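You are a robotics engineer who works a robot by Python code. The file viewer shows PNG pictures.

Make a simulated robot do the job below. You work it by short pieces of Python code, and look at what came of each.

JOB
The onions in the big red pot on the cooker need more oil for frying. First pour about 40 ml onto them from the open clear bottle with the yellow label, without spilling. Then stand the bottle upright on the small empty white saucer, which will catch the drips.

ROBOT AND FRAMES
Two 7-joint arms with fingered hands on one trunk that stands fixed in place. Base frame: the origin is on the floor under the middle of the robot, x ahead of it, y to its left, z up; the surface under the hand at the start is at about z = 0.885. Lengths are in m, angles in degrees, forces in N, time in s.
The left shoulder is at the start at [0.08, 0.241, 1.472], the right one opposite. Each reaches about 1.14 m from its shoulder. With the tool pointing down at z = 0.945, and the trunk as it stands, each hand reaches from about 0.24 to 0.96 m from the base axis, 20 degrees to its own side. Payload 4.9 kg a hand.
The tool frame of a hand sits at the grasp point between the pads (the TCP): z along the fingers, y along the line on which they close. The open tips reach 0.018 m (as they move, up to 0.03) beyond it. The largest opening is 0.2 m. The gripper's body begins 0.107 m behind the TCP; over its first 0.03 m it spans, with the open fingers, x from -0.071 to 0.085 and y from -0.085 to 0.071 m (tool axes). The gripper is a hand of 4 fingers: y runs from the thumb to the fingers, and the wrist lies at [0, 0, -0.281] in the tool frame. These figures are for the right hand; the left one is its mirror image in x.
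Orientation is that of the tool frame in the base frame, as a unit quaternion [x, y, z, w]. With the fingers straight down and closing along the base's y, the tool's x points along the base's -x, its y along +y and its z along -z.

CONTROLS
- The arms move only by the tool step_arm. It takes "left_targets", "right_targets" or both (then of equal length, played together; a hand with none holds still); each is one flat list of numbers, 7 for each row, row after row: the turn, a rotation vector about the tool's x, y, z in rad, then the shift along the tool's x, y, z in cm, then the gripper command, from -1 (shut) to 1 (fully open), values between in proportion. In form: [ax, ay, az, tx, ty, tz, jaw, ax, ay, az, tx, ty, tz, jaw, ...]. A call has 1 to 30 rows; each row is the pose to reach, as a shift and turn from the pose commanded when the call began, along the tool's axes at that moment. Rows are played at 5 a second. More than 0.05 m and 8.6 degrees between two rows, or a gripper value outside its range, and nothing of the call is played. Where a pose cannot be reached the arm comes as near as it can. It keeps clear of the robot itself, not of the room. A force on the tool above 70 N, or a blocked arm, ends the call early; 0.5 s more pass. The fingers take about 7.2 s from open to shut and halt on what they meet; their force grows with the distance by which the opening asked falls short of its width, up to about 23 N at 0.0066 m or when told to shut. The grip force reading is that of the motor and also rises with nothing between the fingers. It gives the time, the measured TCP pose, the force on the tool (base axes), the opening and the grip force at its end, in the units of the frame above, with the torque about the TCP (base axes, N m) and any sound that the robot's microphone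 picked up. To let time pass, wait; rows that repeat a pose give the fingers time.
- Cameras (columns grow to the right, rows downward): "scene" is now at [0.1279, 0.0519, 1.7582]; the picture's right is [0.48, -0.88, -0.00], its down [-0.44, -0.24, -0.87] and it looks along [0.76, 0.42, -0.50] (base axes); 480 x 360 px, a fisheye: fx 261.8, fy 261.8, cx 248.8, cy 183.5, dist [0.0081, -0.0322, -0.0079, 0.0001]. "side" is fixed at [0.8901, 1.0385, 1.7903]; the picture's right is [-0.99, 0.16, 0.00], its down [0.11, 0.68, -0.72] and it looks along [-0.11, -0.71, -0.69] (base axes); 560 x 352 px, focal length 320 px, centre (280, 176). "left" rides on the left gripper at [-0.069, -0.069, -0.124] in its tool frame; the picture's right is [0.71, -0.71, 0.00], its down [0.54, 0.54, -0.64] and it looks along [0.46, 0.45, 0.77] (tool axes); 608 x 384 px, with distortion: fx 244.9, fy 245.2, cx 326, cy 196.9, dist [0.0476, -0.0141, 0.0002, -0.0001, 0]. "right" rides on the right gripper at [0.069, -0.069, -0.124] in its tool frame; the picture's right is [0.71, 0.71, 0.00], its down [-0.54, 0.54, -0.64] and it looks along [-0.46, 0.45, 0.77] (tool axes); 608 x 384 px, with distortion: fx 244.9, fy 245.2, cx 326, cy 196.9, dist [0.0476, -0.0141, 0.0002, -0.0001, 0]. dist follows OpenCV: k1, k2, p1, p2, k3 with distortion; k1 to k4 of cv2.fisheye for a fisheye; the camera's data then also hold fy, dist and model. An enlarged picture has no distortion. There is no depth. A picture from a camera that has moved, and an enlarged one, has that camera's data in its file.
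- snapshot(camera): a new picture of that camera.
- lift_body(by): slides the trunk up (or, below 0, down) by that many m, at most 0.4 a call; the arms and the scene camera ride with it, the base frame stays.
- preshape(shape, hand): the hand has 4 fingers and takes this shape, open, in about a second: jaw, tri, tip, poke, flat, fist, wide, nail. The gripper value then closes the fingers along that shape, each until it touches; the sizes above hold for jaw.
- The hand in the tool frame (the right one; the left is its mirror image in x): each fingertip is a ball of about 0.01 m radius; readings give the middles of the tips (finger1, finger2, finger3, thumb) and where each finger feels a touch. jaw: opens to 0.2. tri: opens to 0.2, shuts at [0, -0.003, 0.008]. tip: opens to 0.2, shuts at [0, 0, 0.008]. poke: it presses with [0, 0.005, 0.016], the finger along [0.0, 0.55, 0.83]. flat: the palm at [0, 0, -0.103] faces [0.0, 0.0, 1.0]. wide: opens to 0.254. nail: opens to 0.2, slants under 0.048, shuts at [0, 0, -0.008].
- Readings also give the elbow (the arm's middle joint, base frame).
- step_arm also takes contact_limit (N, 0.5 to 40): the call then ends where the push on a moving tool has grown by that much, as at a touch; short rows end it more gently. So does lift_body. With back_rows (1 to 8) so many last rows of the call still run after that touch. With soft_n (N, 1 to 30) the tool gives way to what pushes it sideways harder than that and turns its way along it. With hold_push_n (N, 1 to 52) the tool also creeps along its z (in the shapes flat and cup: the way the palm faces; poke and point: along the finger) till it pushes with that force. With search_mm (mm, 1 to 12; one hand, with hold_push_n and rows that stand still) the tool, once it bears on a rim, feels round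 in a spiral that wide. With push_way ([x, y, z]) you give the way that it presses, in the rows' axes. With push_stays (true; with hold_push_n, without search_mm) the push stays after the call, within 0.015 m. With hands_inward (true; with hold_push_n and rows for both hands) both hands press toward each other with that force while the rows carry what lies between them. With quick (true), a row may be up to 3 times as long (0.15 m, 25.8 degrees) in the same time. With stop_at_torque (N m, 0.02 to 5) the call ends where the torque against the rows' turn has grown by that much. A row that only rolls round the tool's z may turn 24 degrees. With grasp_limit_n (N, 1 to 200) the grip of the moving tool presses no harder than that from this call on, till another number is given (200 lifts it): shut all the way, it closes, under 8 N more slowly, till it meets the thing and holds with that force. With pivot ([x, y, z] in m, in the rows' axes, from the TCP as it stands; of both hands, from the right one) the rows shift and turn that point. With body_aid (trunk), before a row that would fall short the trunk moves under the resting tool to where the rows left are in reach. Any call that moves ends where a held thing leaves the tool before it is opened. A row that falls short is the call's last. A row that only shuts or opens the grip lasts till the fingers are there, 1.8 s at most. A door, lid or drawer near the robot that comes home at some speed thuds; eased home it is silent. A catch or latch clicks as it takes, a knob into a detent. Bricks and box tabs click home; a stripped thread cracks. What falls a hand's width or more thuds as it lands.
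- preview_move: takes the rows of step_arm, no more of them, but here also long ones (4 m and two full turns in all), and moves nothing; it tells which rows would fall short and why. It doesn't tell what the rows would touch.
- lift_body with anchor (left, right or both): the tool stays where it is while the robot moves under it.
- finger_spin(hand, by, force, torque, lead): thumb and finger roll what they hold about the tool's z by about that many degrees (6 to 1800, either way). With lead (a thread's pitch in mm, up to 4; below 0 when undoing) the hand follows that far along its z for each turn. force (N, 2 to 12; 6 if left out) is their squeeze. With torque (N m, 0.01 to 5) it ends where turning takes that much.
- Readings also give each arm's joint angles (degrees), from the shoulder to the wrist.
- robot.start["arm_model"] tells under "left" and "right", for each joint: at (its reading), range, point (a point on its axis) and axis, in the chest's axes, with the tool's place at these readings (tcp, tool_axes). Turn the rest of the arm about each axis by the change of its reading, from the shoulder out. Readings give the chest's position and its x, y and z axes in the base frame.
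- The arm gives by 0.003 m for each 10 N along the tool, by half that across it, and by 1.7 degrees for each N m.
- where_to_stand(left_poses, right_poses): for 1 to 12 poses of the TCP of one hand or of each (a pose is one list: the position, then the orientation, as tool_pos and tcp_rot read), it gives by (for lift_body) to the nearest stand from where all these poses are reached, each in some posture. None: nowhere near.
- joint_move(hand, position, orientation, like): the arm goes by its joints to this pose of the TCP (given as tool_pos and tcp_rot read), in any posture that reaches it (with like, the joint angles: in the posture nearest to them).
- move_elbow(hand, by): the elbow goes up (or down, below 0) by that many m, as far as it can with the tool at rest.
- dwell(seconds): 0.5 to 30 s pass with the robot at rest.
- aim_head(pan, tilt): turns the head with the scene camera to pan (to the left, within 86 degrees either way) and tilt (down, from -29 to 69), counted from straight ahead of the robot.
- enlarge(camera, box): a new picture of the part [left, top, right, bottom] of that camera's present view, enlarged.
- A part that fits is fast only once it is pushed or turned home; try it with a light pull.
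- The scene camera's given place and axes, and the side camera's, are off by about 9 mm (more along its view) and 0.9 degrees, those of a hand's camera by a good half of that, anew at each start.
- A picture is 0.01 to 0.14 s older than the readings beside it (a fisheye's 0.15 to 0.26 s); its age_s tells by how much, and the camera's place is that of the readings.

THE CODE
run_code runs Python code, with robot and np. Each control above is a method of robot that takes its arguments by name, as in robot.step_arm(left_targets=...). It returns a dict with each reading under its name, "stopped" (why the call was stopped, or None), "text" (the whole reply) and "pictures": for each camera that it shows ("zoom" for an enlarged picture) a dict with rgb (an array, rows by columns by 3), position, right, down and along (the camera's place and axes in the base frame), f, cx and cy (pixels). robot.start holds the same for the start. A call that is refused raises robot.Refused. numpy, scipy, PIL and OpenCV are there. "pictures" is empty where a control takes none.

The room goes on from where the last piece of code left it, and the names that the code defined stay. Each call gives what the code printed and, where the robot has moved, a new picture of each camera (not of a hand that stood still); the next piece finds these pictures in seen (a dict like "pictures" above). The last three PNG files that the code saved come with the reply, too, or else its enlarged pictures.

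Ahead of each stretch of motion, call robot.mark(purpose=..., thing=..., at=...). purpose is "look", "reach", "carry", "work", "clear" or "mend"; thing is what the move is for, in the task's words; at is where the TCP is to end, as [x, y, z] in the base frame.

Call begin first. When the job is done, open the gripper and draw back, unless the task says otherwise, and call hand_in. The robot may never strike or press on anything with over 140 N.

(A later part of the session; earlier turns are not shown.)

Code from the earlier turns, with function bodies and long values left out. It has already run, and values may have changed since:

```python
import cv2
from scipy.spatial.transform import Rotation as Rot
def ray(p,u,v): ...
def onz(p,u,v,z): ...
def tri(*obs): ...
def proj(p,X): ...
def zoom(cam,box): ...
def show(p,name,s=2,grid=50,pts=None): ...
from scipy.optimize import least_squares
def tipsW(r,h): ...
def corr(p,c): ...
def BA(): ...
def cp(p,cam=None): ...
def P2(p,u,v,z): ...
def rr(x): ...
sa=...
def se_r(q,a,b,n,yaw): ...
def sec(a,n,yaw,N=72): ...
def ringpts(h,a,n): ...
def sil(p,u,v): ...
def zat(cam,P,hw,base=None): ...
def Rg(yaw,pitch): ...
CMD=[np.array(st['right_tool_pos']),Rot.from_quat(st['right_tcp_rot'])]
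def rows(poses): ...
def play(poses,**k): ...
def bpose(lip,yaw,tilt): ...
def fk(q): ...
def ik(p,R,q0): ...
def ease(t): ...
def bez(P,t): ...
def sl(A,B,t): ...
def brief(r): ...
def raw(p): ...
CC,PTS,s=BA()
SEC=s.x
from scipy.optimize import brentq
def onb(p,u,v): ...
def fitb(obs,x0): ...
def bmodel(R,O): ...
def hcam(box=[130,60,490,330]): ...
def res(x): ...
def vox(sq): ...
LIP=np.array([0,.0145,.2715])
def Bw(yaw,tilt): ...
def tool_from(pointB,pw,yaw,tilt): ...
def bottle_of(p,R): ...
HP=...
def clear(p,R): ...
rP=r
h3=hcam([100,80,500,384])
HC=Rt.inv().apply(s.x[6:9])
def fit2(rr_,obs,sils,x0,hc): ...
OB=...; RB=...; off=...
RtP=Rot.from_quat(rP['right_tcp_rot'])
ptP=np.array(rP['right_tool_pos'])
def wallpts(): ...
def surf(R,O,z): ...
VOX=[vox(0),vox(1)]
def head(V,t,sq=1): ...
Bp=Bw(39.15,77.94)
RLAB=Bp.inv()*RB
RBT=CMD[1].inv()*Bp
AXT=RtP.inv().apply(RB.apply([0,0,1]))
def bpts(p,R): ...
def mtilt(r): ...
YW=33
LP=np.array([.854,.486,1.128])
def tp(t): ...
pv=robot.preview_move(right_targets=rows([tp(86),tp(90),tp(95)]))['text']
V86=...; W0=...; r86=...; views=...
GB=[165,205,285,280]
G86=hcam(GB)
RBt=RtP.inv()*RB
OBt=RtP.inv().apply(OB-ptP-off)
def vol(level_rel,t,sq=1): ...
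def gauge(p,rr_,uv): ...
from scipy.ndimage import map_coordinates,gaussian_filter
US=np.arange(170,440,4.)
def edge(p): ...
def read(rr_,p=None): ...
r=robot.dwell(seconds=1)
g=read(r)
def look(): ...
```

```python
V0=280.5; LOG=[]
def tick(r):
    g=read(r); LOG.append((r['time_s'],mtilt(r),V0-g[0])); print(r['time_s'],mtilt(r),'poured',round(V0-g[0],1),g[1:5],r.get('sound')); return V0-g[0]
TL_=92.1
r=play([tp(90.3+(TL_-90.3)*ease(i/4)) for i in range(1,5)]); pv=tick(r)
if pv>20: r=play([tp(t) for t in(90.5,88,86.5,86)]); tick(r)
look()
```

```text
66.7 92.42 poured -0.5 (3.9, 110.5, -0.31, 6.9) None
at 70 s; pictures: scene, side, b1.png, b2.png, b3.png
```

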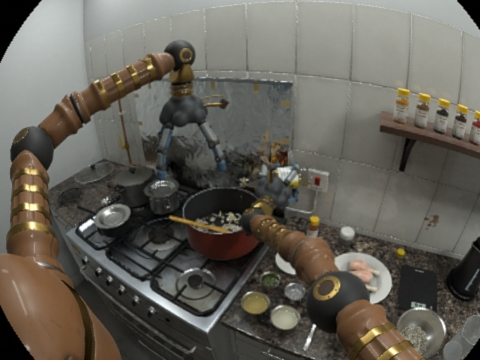

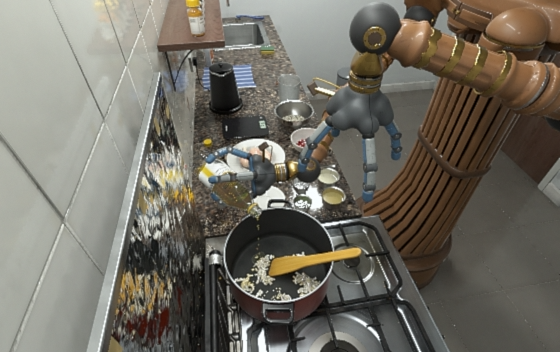

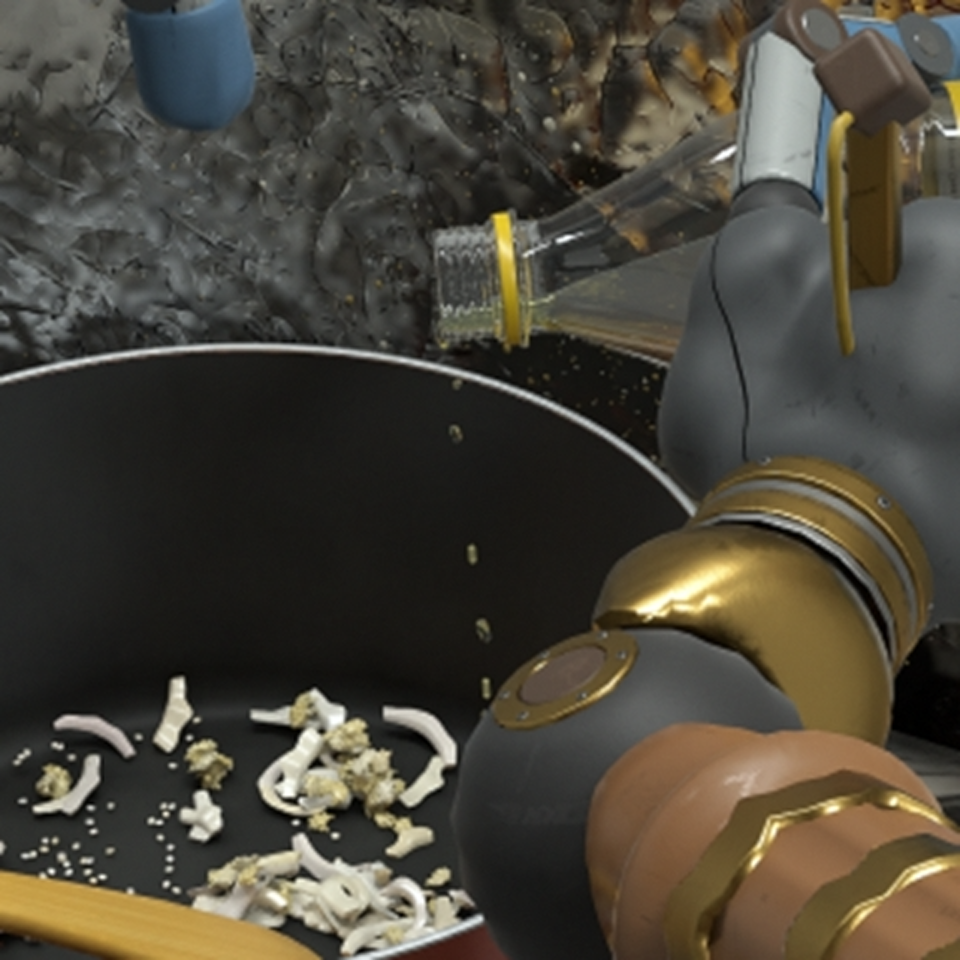

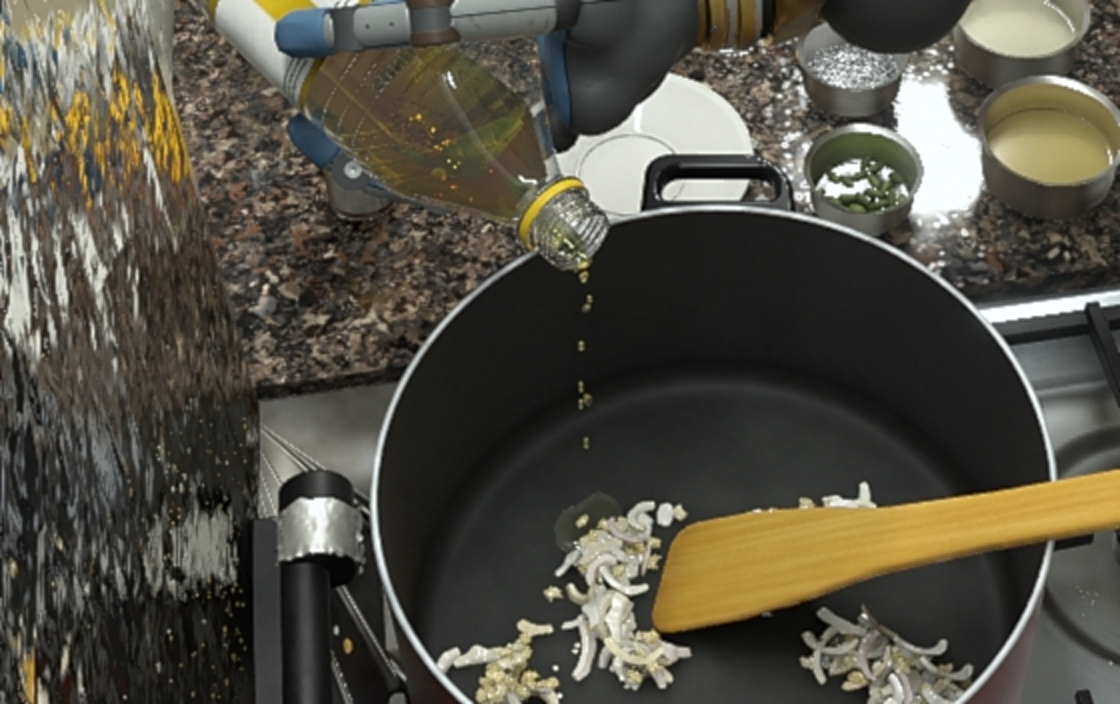

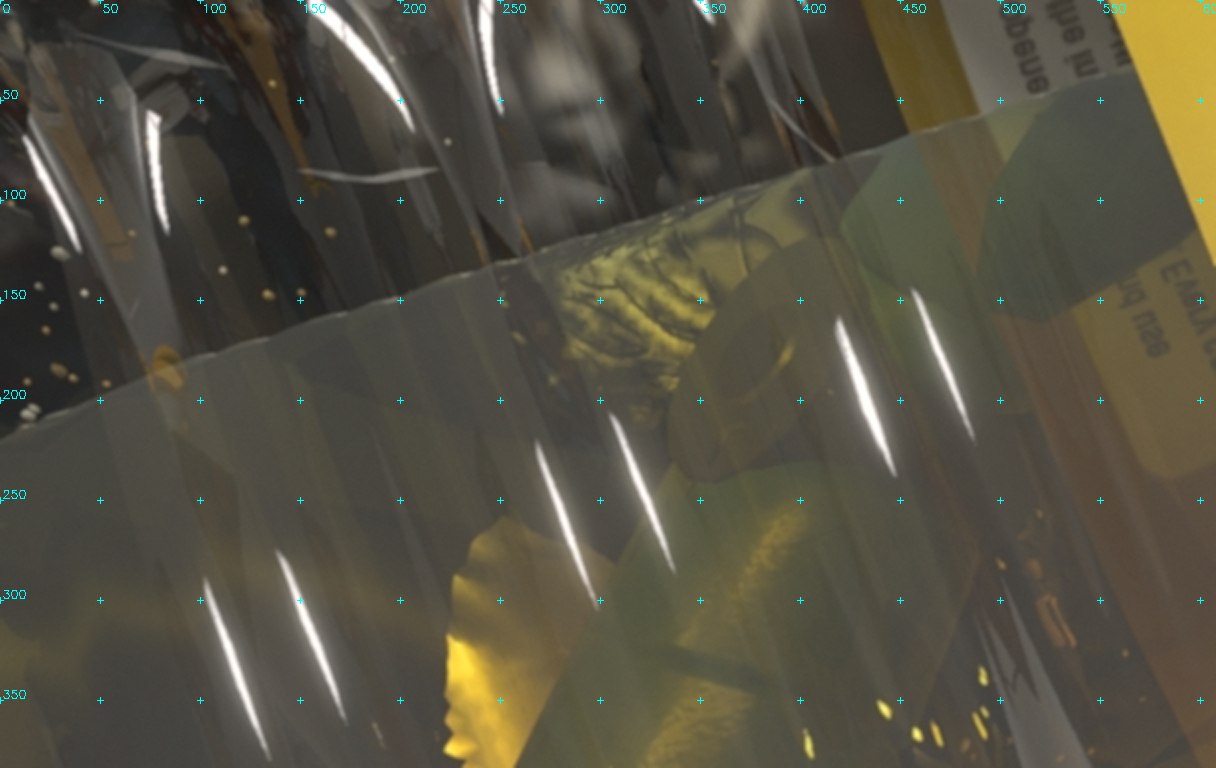

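```python
LP0=LP.copy(); ps=[]
for i in range(1,4):
    LP=LP0+np.array([-.005,.007,0])*i/3; ps.append(tp(92.1+.8*i/3))
TL_=92.9
r=play(ps); pv=tick(r); mid=None
try:
    for it in range(40):
        k=min(3,len(LOG)-1); rate=max(0,(LOG[-1][2]-LOG[-1-k][2])/(LOG[-1][0]-LOG[-1-k][0]))
        if pv+rate*.8>=40.5: break
        if mid is None and 12<pv<24: mid=zoom('side',[190,180,340,300])
        if it>=3 and it%2 and rate<1.8 and pv<34 and TL_<94:
            TL_+=.25; r=play([tp(TL_)])
        else: r=robot.dwell(seconds=.5)
        pv=tick(r)
finally:
    r=play([tp(t) for t in(TL_-1.5,89.5,87.7,86.5,86)]); tick(r)
r=robot.dwell(seconds=30); tick(r); W1=r['right_mean force']; print(W0,W1,'ml by weight',(W1[2]-W0[2])/9.81/.92*1000); brief(r)
look()
if mid is not None: show(mid,'b1.png',grid=0)
```

```text
74.0 93.23 poured -16.6 (6.9, 112.5, -0.29, 7.6) None
75.1 93.08 poured -10.6 (6.2, 114.0, -0.29, 7.9) None
76.1 93.08 poured -5.8 (5.9, 116.5, -0.29, 7.7) None
77.1 93.08 poured 0.7 (5.6, 121.0, -0.29, 6.7) None
78.2 93.08 poured 8.0 (5.1, 125.0, -0.29, 6.8) None
79.2 93.08 poured 10.0 (5.0, 126.0, -0.3, 7.7) None
80.3 93.08 poured 12.6 (4.9, 127.5, -0.3, 7.6) None
81.7 93.08 poured 15.9 (4.7, 129.0, -0.3, 7.9) None
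82.7 93.08 poured 19.2 (4.5, 130.5, -0.3, 8.0) None
83.8 93.08 poured 22.7 (4.3, 132.5, -0.3, 8.0) None
84.9 93.08 poured 24.4 (4.2, 133.5, -0.3, 7.8) None
86.0 93.08 poured 24.5 (4.2, 133.5, -0.3, 7.5) None
87.2 93.32 poured 33.3 (4.3, 131.5, -0.3, 7.7) None
88.3 93.32 poured 35.8 (4.1, 133.0, -0.29, 8.0) None
89.4 93.32 poured 40.5 (3.8, 134.5, -0.3, 8.0) None
91.5 86.23 poured 41.3 (-16.2, 195.0, -0.45, 7.1) None
122.1 86.31 poured 49.8 (-16.6, 197.0, -0.49, 6.1) None
[0.0, 0.02, -2.87] [0.02, 0.0, -2.46] ml by weight 45.42835615831229
time_s: 122.1
right_tool_pos: [0.9605, 0.3616, 1.1472]
right_tcp_rot: [0.648, -0.279, 0.639, -0.306]
right_wrist_force: [-0.7, 0.1, -2.0]
right_mean force: [0.02, 0.0, -2.46]
right_torque: [0.01, -0.03, 0.0]
right_gripper_width: 0.0854
right_grasp_force: 15.4
right_shape: jaw
right_fingertips: [[0.0554, -0.009, 0.0061], [-0.0102, 0.0582, 0.0072], [-0.0431, 0.0022, 0.0042], [-0.0001, -0.0432, 0.0057]]
right_touch: [[0.0502, -0.0042, 0.0073], [-0.0067, 0.0542, 0.0066], [-0.0374, 0.0006, 0.0], [-0.0041, -0.0541, -0.0269]]
right_joint angles: [-34.5, 82.3, -120.9, 23.8, 11.6, -56.2, -107.3]
right_elbow: [0.4243, 0.0421, 1.2684]
trunk travel left (down, up): [-0.37, 0.47]
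chest position: [0.0067, 0.006, 1.349]
chest axes: [[1.0, 0.0, -0.005], [0.0, 1.0, -0.0039], [0.005, 0.0039, 1.0]]
head pan, tilt: [28.8, 29.6]
at 125 s; pictures: scene, right, side, b2.png, b3.png, b1.png
```

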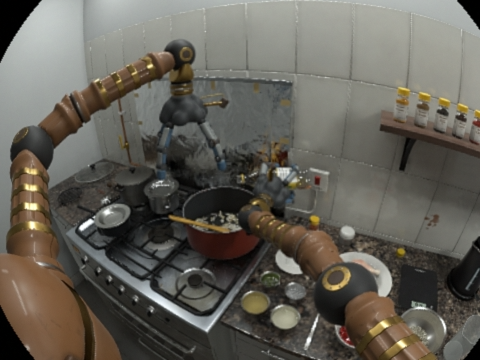

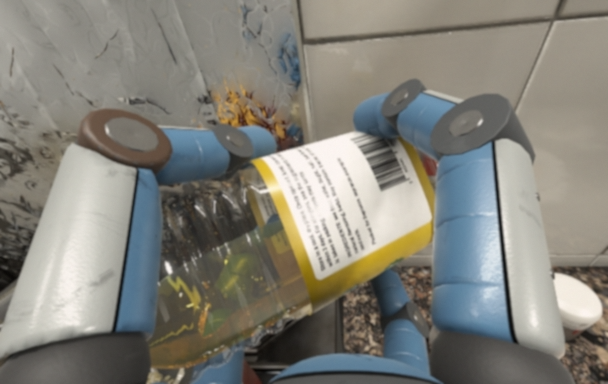

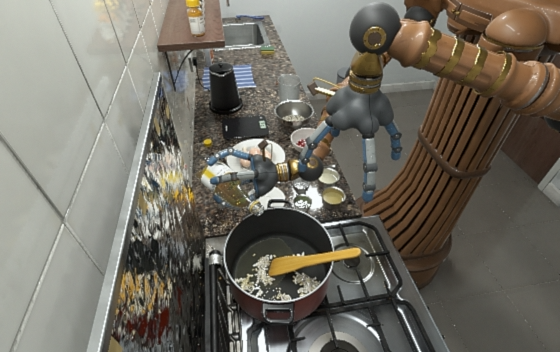

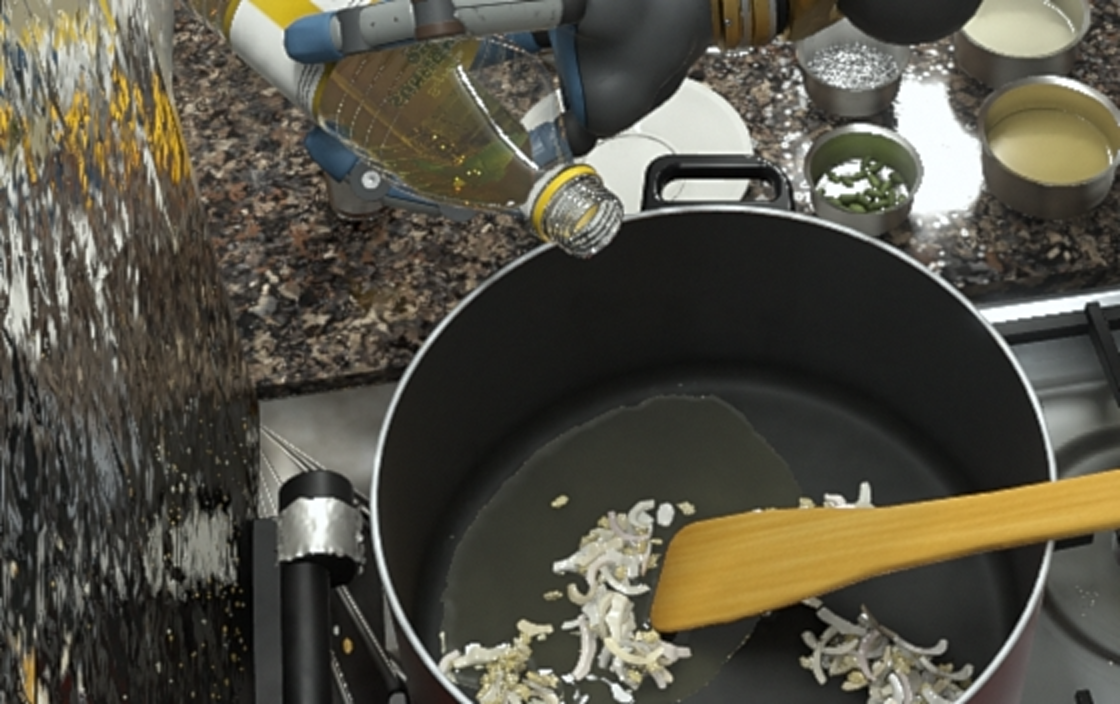

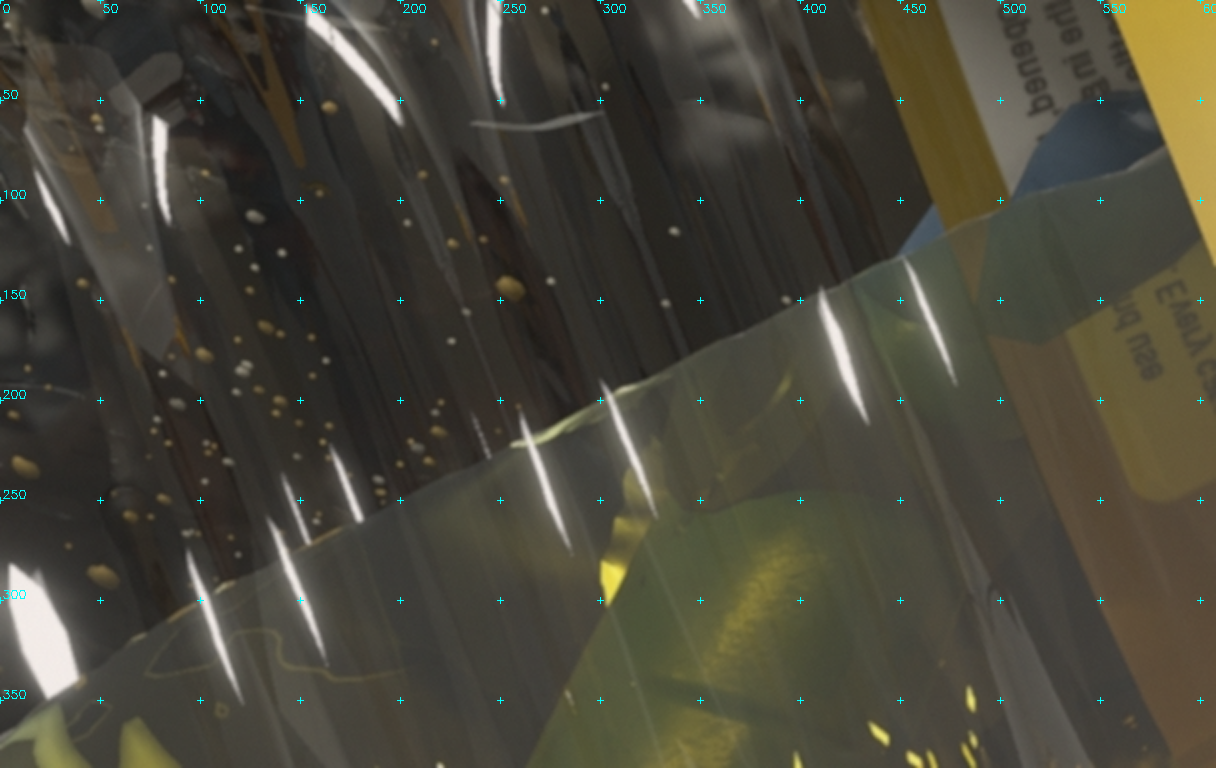

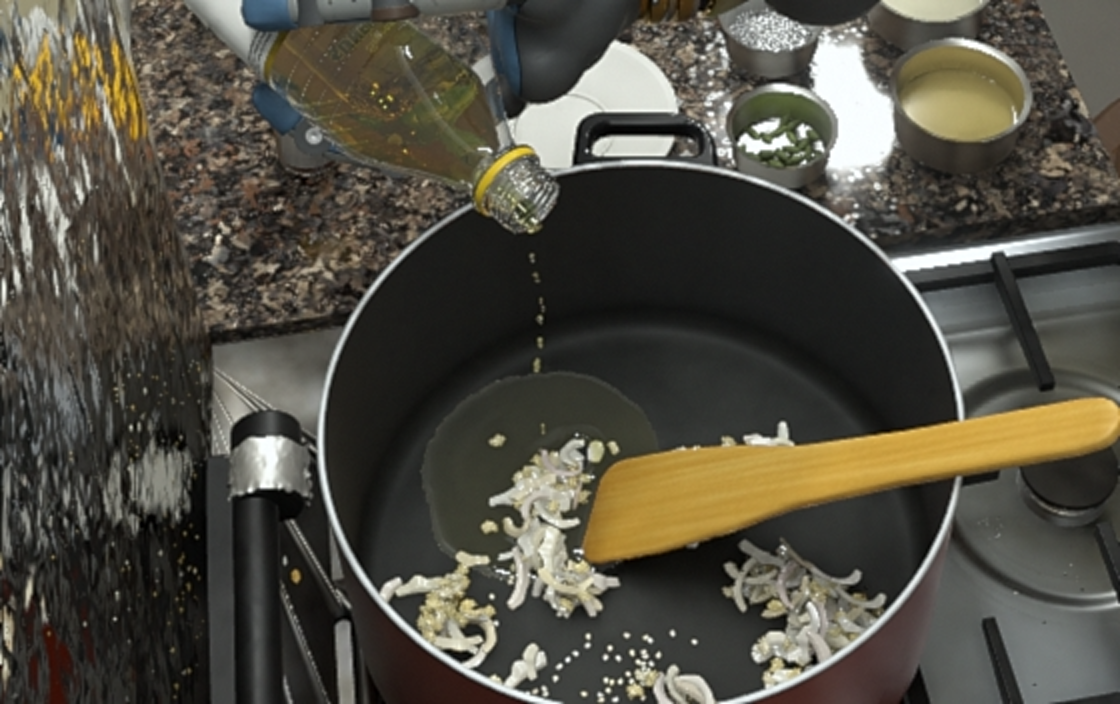

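```python
rA=r; GA=hcam(GB)
for p,rr_ in((G86,r86),(GA,rA)):
    R_=Rot.from_quat(rr_['right_tcp_rot']); print(R_.inv().apply(p['position']-rr_['right_tool_pos']),R_.inv().apply(p['along']),edge(p))
q=dict(G86);q['rgb']=GA['rgb']; print('same camera data:',read(r86,G86)[:3],read(r86,q)[:3])
VA=views()
a=cv2.cvtColor(V86[2]['rgb'],cv2.COLOR_RGB2GRAY).astype(np.float32);b=cv2.cvtColor(VA[2]['rgb'],cv2.COLOR_RGB2GRAY).astype(np.float32)
for sl_ in (np.s_[80:150,370:450],np.s_[170:250,300:380],np.s_[90:150,260:330]): print(cv2.phaseCorrelate(a[sl_].copy(),b[sl_].copy(),cv2.createHanningWindow(a[sl_].shape[::-1],cv2.CV_32F)))
s=least_squares(lambda x:[np.linalg.norm(P2(p,u,v,x[2])[:2]-x[:2])-x[3] for p,u,v in sa],[.8,.23,.9,.07]); SAU=s.x; print('saucer',SAU,PTS['saucer'])
SC=(SAU[:2]+PTS['saucer'][:2])/2; YS=22
pS,RS_=tool_from(np.zeros(3),[*SC,.925],YS,0)
N=30; ps=[]
for i in range(1,N+1):
    t=i/N; e=ease(min(1,t/.7))
    R=Bw(YW+(YS-YW)*e,86*(1-e))*RBT.inv(); p=bez([CMD[0],[.915,.36,1.18],[.83,.215,1.21],pS],ease(t)); ps.append((p,R,-1))
    B,O=bottle_of(p,R); P=np.vstack([bpts(p,R),p+R.apply(HP)])
    if i%2==0: print(i,round(86*(1-e)),p,O+B.apply(LIP),clear(p,R),round(min(np.linalg.norm(P-[x,.35,1.03],axis=1).min() for x in(.775,.81,.845)),3))
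print(robot.preview_move(right_targets=rows(ps))['text'])
```

```text
[ 0.0729 -0.0626 -0.1203] [-0.4526  0.4515  0.769 ] (np.float64(160.5), np.float64(-0.47), np.float64(7.967092038266693))
[ 0.0708 -0.063  -0.1197] [-0.4526  0.4511  0.7692] (np.float64(197.0), np.float64(-0.49), np.float64(6.060945655801199))
same camera data: (279.4, -13.4, 160.5) (229.2, -16.7, 197.0)
((-0.003960710030106895, -0.30865710563888626), 1.0191398120588726)
((-0.022608504702368748, 0.02444524896043987), 0.8490486305952072)
((-0.4496201905268933, -0.11575574865680593), 0.9296719504727258)
saucer [0.8094 0.2335 0.9068 0.074 ] [0.8097 0.2328 0.8912]
2 84 [0.9596 0.3616 1.1484] [0.8478 0.4935 1.149 ] [0.034 0.096 1.029 1.063] 0.082
4 78 [0.9544 0.3605 1.1519] [0.8449 0.493  1.1704] [0.048 0.092 1.021 1.065] 0.081
6 69 [0.9458 0.3569 1.1571] [0.8415 0.4874 1.2016] [0.068 0.088 1.009 1.069] 0.073
8 58 [0.9341 0.3493 1.163 ] [0.8385 0.4723 1.238 ] [0.075 0.089 0.992 1.073] 0.072
10 46 [0.9197 0.3369 1.1684] [0.8364 0.4458 1.2738] [0.077 0.097 0.97  1.067] 0.08
12 34 [0.9035 0.3202 1.1716] [0.8344 0.4086 1.3032] [0.083 0.099 0.953 1.064] 0.08
14 22 [0.8867 0.3008 1.1705] [0.832  0.3649 1.3215] [0.089 0.094 0.94  1.062] 0.066
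16 12 [0.8707 0.2807 1.1636] [0.8283 0.321  1.3264] [0.096 0.093 0.927 1.057] 0.062
18 5 [0.8567 0.2627 1.15  ] [0.8234 0.2835 1.3184] [0.1   0.094 0.915 1.048] 0.063
20 1 [0.8458 0.2488 1.1296] [0.8173 0.2584 1.2999] [0.101 0.095 0.905 1.03 ] 0.067
22 0 [0.8382 0.24   1.1042] [0.8105 0.2481 1.2747] [0.102 0.094 0.897 1.005] 0.078
24 0 [0.834  0.2363 1.0767] [0.8062 0.2443 1.2472] [0.105 0.098 0.893 0.978] 0.075
26 0 [0.8322 0.2362 1.0514] [0.8044 0.2443 1.2218] [0.099 0.097 0.891 0.952] 0.078
28 0 [0.8319 0.2377 1.033 ] [0.8041 0.2458 1.2034] [0.092 0.086 0.891 0.934] 0.071
30 0 [0.8319 0.2385 1.026 ] [0.8041 0.2466 1.1965] [0.09  0.082 0.891 0.927] 0.067
every row is in reach
right fingertips at the last pose, as now bent (base frame): [[0.836, 0.19, 0.995], [0.804, 0.279, 0.994], [0.837, 0.273, 1.049], [0.859, 0.214, 1.051]]
at 131 s; pictures: scene, side, 139_zoom.png, 141_zoom.png, 142_zoom.png
```

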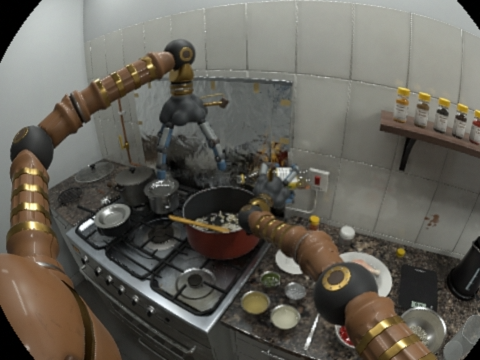

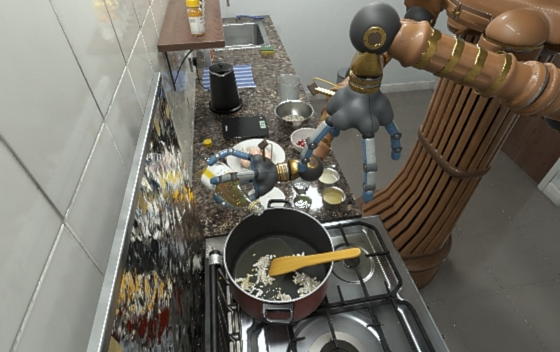

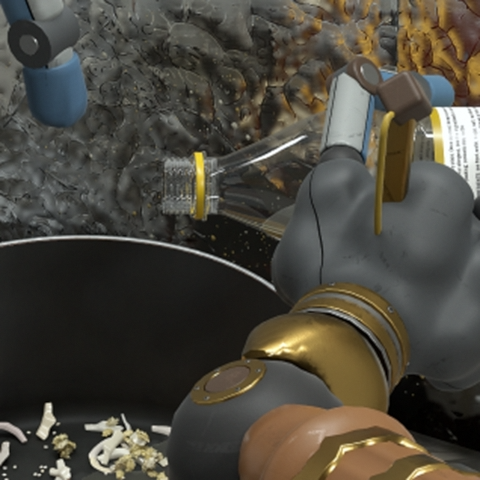

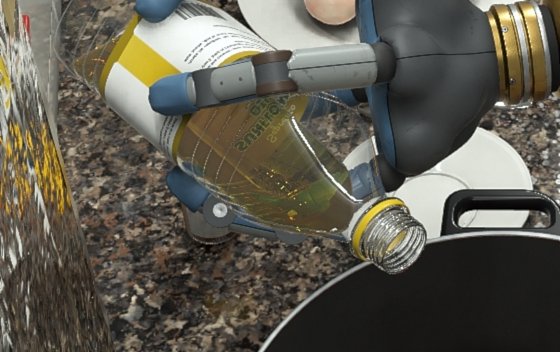

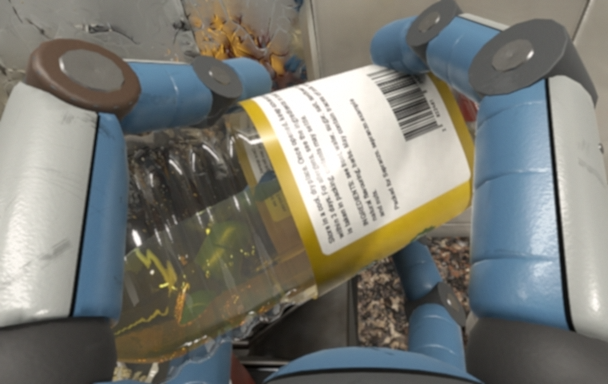

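```python
robot.mark(purpose="carry",thing="bottle onto the small empty white saucer",at=[float(v) for v in pS-[0,0,.033]])
r=play(ps); brief(r); rS=r; print(mtilt(r))
P=np.array([*SC,1.04])
h1=zat('scene',P,55); h2=zat('side',P,85); h3=hcam([100,80,500,384])
M=bpts(*CMD)
show(h1,'b1.png',pts=M);show(h2,'b2.png',pts=M);show(h3,'b3.png')
```

```text
time_s: 137.9
right_tool_pos: [0.8296, 0.2368, 1.0255]
right_tcp_rot: [-0.466, 0.731, -0.114, 0.485]
right_wrist_force: [0.8, 0.0, -2.2]
right_torque: [0.04, -0.03, -0.02]
right_gripper_width: 0.0852
right_grasp_force: 14.9
right_shape: jaw
right_fingertips: [[0.0554, -0.009, 0.0061], [-0.0113, 0.0575, 0.0073], [-0.0431, 0.0022, 0.0042], [-0.0001, -0.0432, 0.0057]]
right_touch: [[0.0504, -0.0039, 0.0069], [-0.0059, 0.0535, 0.0071], [-0.0361, 0.0007, 0.0], [-0.004, -0.053, -0.0263]]
right_joint angles: [6.7, 73.4, -95.2, 88.8, 14.2, -65.1, -54.2]
right_elbow: [0.5084, -0.2512, 1.2217]
right joints allow a turn about the tool's z of: [360.0, -170.0]
trunk travel left (down, up): [-0.37, 0.47]
chest position: [0.0079, 0.0034, 1.3505]
chest axes: [[1.0, 0.0, -0.005], [0.0, 1.0, -0.0027], [0.005, 0.0027, 1.0]]
head pan, tilt: [28.8, 29.6]
0.21
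at 140 s; pictures: scene, right, side, b1.png, b2.png, b3.png
```

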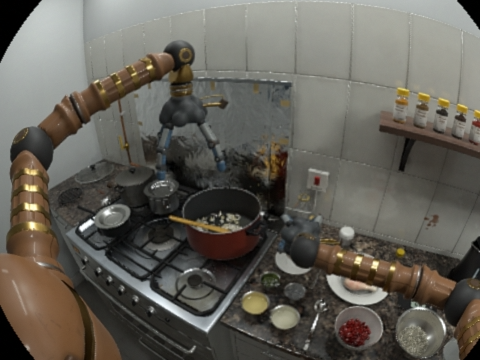

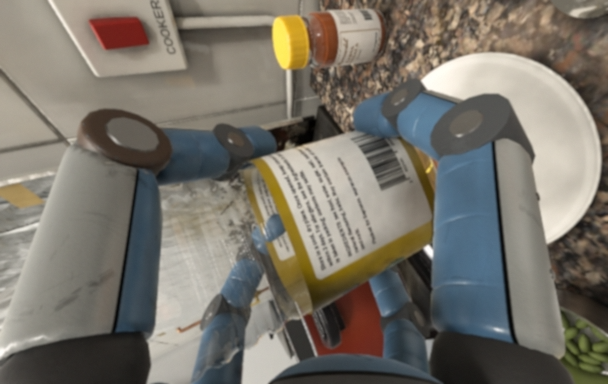

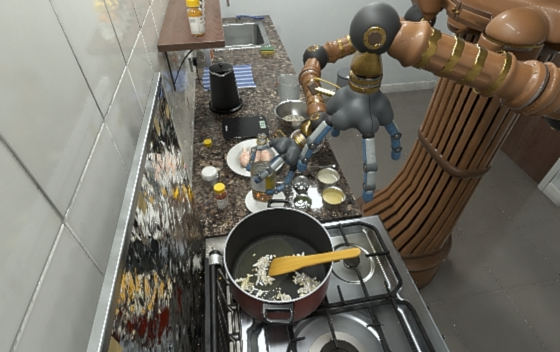

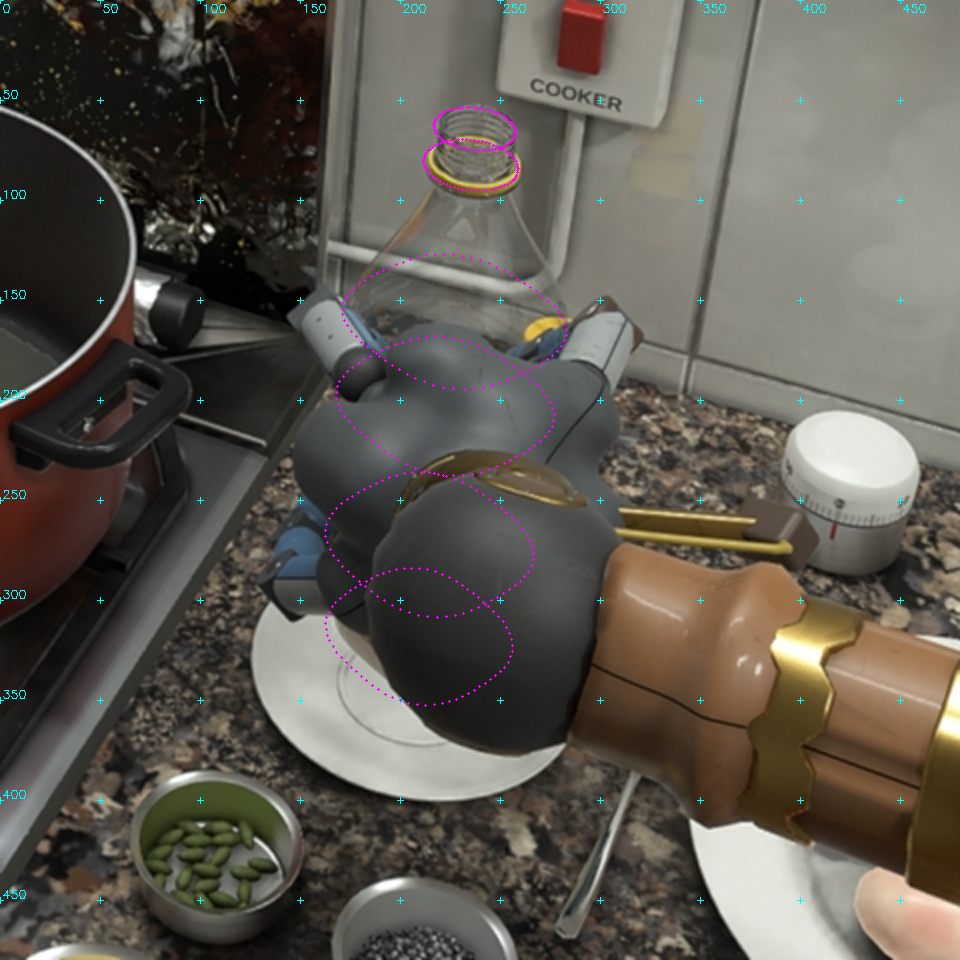

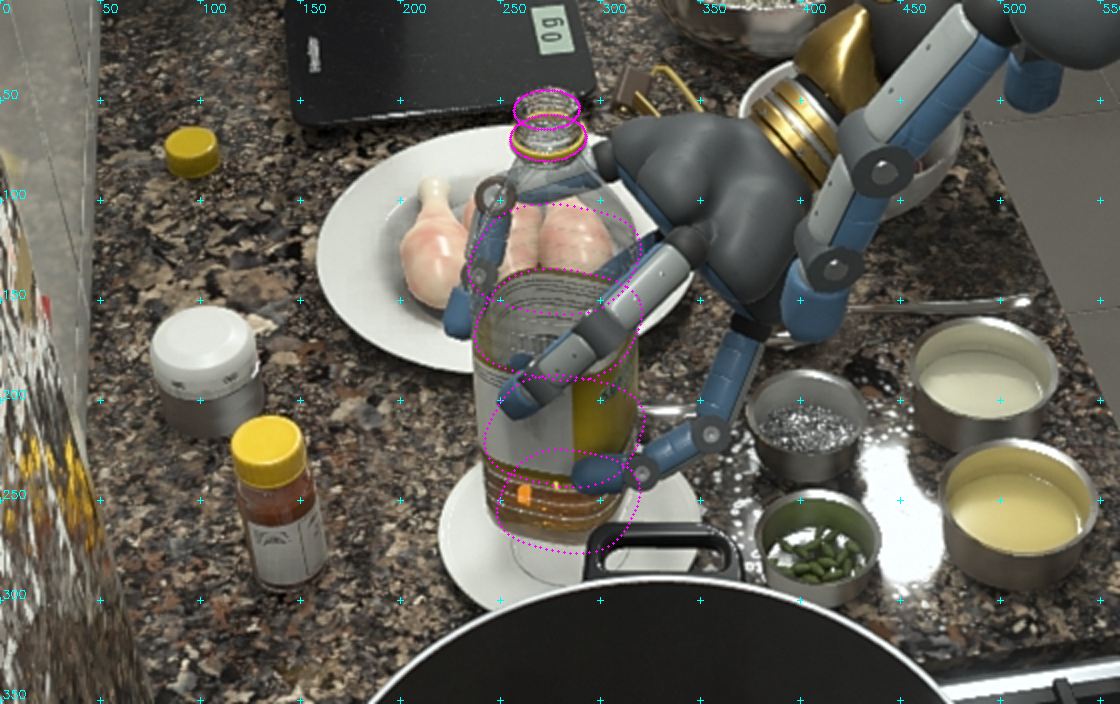

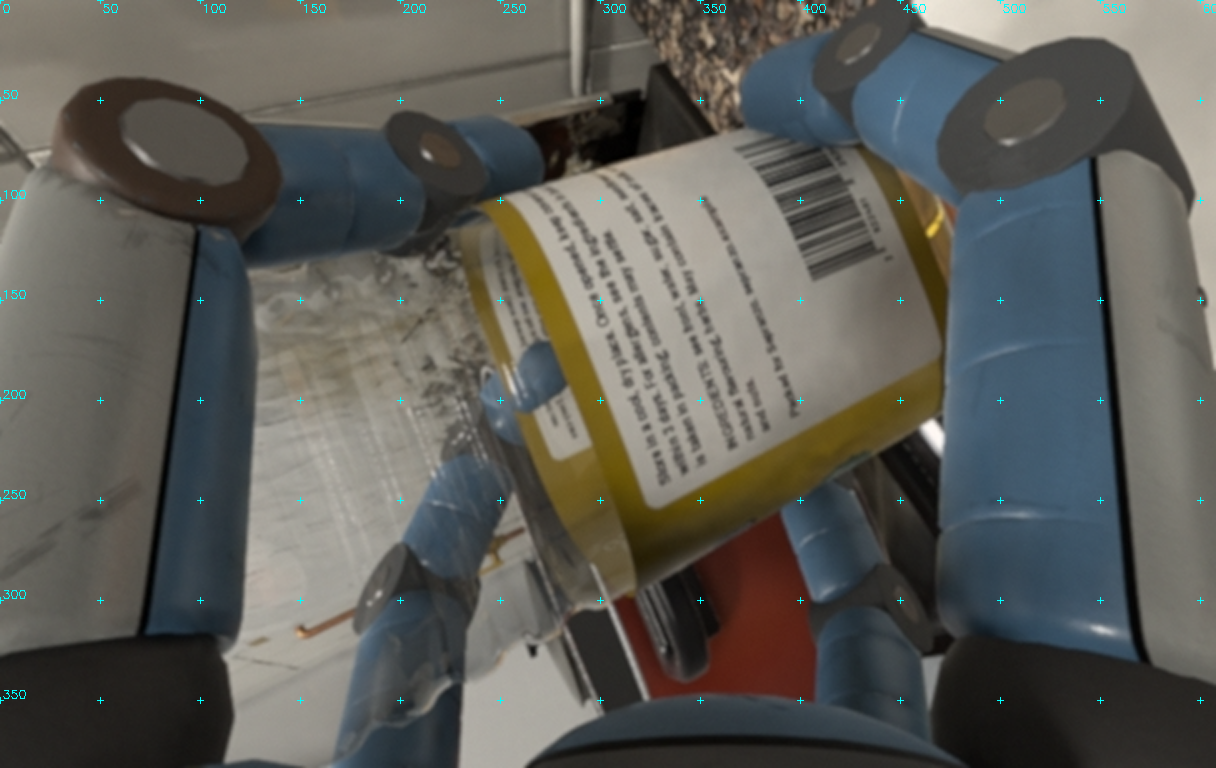

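```python
B,O=bottle_of(*CMD)
Rf,Of,_=fit2(rS,[(h1,476,129,'mouth'),(h1,473,164,'ring'),(h2,547,109,'mouth'),(h2,548,136,'ring'),(h3,648,513,'wc1'),(h3,944,359,'wc2')],
 [(h2,482,452),(h2,474,360),(h2,639,400),(h2,486,500),(h3,510,194),(h3,735,133),(h3,660,578),(h3,930,418)],np.r_[(B*RLAB).as_rotvec(),O],h3)
print('fit axis',Rf.apply([0,0,1]),Of-O)
ax=np.array([-.006,.004,.27]);ax/=np.linalg.norm(ax); E=Rot.from_rotvec(np.cross([0,0,1],ax))
RBT=CMD[1].inv()*E*B; OBT=CMD[1].inv().apply(O+[.006,-.004,0]-CMD[0])
p1,R1=tool_from(np.zeros(3),[*SC,.905],YS,0)
ps=[(CMD[0]+(p1-CMD[0])*i/4,sl(CMD[1],R1,i/4),-1) for i in range(1,5)]+[(p1-[0,0,.002*i],R1,-1) for i in range(1,10)]
r=play(ps,contact_limit=2.5); brief(r); print(bottle_of(*CMD)[1])
h2=zat('side',[*SC,1.0],70); show(h2,'b2.png',pts=bmodel(Bw(YS,0)*RLAB,np.array([*SC,.893])),grid=0)
```

```text
[ 0.1 -0.1  0.2 -0.1  0.2 -0.1  0.  -0.2  0.2 -0.   0.1 -0.2 -0.7  0.2  0.5 -0.1 -0.5 -0.6 -0.2  0.1 -0.5 -0.3 -1.9 -2.1 -0.8 -1.   1.6 -1.9 -1.6  0.8  0.2
 -0.7 -0.5]
tilt 0.5875453848322004 yaw 93.4708724294714 base [0.8122 0.2327 0.9254] mouth [0.8094 0.2325 1.1969] off [ 0.001  -0.0027 -0.002 ]
touch in bottle [[ 0.0088 -0.0436  0.0665]
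 [ 0.0068  0.0368  0.065 ]
 [ 0.0311  0.0218  0.1192]
 [ 0.0177 -0.0389  0.1463]]
axis in tool [-0.6015 -0.6133 -0.5119] base in tool [0.0621 0.0704 0.034 ]
fit axis [-0.0102 -0.0006  0.9999] [ 0.0027 -0.0004  0.0004]
STOPPED stopped in row 13 (right hand): the force on the tool changed by as much as was asked; the commanded pose now lies on the row's line, as far along as the tool got
time_s: 146.2
right_tool_pos: [0.8254, 0.2387, 0.9903]
right_tcp_rot: [-0.463, 0.738, -0.103, 0.48]
right_wrist_force: [-0.1, -0.3, -1.8]
right_torque: [0.01, -0.03, 0.03]
right_gripper_width: 0.0851
right_grasp_force: 14.6
right_shape: jaw
right_fingertips: [[0.0554, -0.009, 0.0061], [-0.0113, 0.0575, 0.0073], [-0.0421, 0.0011, 0.0049], [-0.0001, -0.0432, 0.0057]]
right_touch: [[0.0501, -0.0054, 0.0071], [-0.0061, 0.0527, 0.0068], [-0.0362, 0.001, -0.0008], [-0.0035, -0.0538, -0.0264]]
right_joint angles: [6.2, 70.7, -95.8, 86.6, 12.3, -63.0, -53.1]
right_elbow: [0.5017, -0.2465, 1.1981]
right joints allow a turn about the tool's z of: [290.0, -170.0]
trunk travel left (down, up): [-0.369, 0.471]
chest position: [0.0078, 0.0034, 1.3505]
chest axes: [[1.0, -0.0001, -0.005], [0.0, 1.0, -0.0027], [0.005, 0.0027, 1.0]]
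head pan, tilt: [28.8, 29.6]
stopped in row 13 (right hand): the force on the tool changed by as much as was asked; the commanded pose now lies on the row's line, as far along as the tool got
[0.8067 0.231  0.8895]
at 147 s; pictures: scene, right, side, b2.png
```

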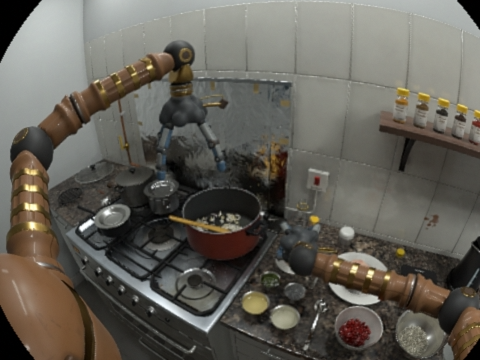

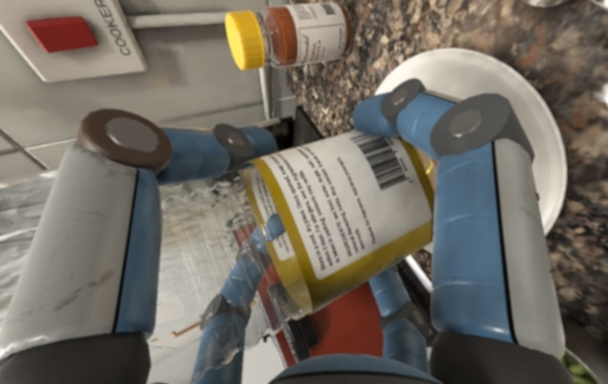

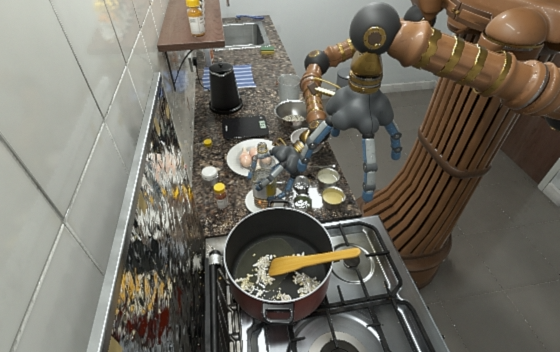

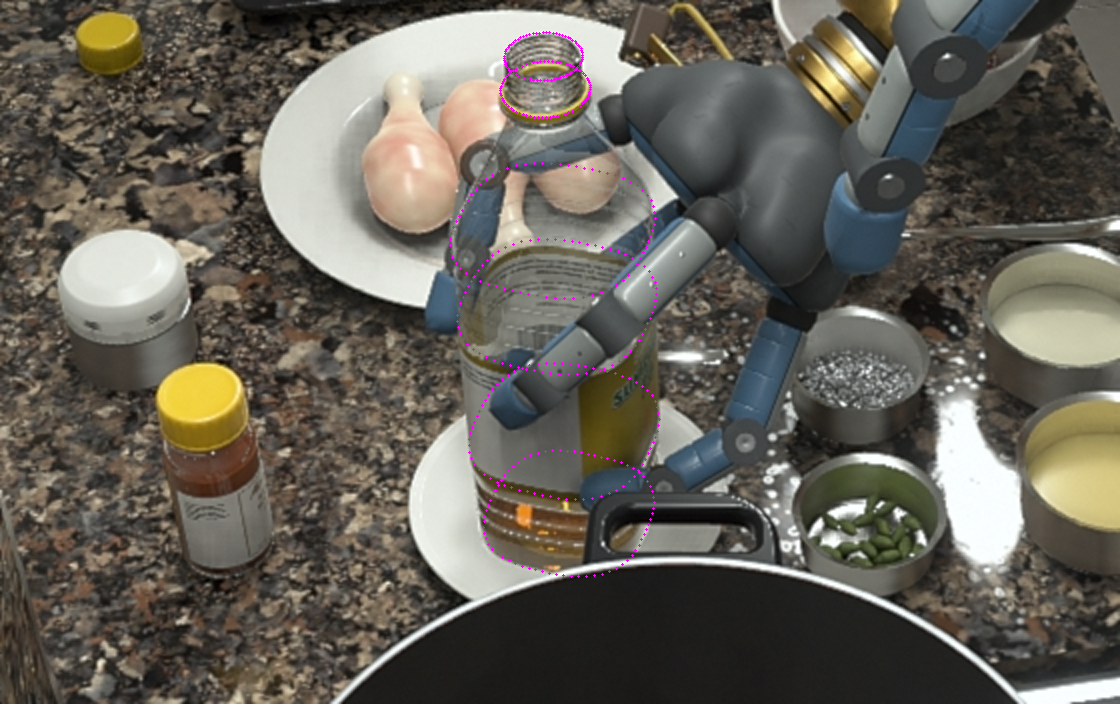

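```python
pB=CMD[0]+CMD[1].apply([0,0,-.19])+[0,0,.02]
robot.mark(purpose="clear",thing="bottle on the small white saucer",at=[float(v) for v in pB])
r=play([(CMD[0],CMD[1],.8)]*2); brief(r)
if r['right_gripper_width']>.172 and not r.get('right_touch') and not r['stopped']:
    N=13; c=[CMD[0].copy(),CMD[0]+CMD[1].apply([0,0,-.12]),pB]
    r=play([(bez(c,ease(i/N)),CMD[1],.8) for i in range(1,N+1)]); brief(r)
P=np.array([*SC,1.02]); h1=zat('scene',P,60); h2=zat('side',P,80); h3=hcam([100,0,540,280])
show(h1,'b1.png',grid=0);show(h2,'b2.png',pts=bmodel(Bw(YS,0)*RLAB,np.array([*SC,.891])),grid=0);show(h3,'b3.png',grid=0)
```

```text
time_s: 150.0
right_tool_pos: [0.8257, 0.2384, 0.9912]
right_tcp_rot: [-0.463, 0.738, -0.103, 0.48]
right_wrist_force: [-0.5, 0.2, 0.5]
right_mean force: [-0.03, 0.18, -0.3]
right_torque: [-0.01, -0.03, 0.01]
right_gripper_width: 0.1802
right_grasp_force: 0.1
right_shape: jaw
right_fingertips: [[0.0995, 0.0, 0.0082], [-0.0003, 0.1003, 0.0085], [-0.0993, 0.0003, 0.0082], [0.0, -0.0989, 0.0074]]
right_joint angles: [6.3, 70.6, -95.8, 86.6, 12.2, -62.9, -53.1]
right_elbow: [0.5019, -0.2461, 1.1978]
right joints allow a turn about the tool's z of: [290.0, -170.0]
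trunk travel left (down, up): [-0.369, 0.471]
chest position: [0.0076, 0.0033, 1.3505]
chest axes: [[1.0, 0.0, -0.0048], [0.0, 1.0, -0.0026], [0.0048, 0.0026, 1.0]]
head pan, tilt: [28.8, 29.6]
time_s: 153.2
right_tool_pos: [0.6742, 0.1827, 1.1076]
right_tcp_rot: [-0.463, 0.737, -0.102, 0.481]
right_wrist_force: [0.0, 0.3, 0.6]
right_torque: [0.0, -0.02, 0.0]
right_gripper_width: 0.1802
right_grasp_force: 0.1
right_shape: jaw
right_fingertips: [[0.0995, 0.0, 0.0082], [-0.0003, 0.1003, 0.0085], [-0.0993, 0.0003, 0.0082], [0.0, -0.0989, 0.0074]]
right_joint angles: [14.9, 74.6, -93.1, 119.6, 16.2, -87.7, -51.3]
right_elbow: [0.5081, -0.3129, 1.23]
right joints allow a turn about the tool's z of: [290.0, -170.0]
trunk travel left (down, up): [-0.369, 0.471]
chest position: [0.0073, 0.0037, 1.3499]
chest axes: [[1.0, 0.0, -0.0044], [0.0, 1.0, -0.0023], [0.0044, 0.0023, 1.0]]
head pan, tilt: [28.8, 29.6]
at 155 s; pictures: scene, right, side, b1.png, b2.png, b3.png
```

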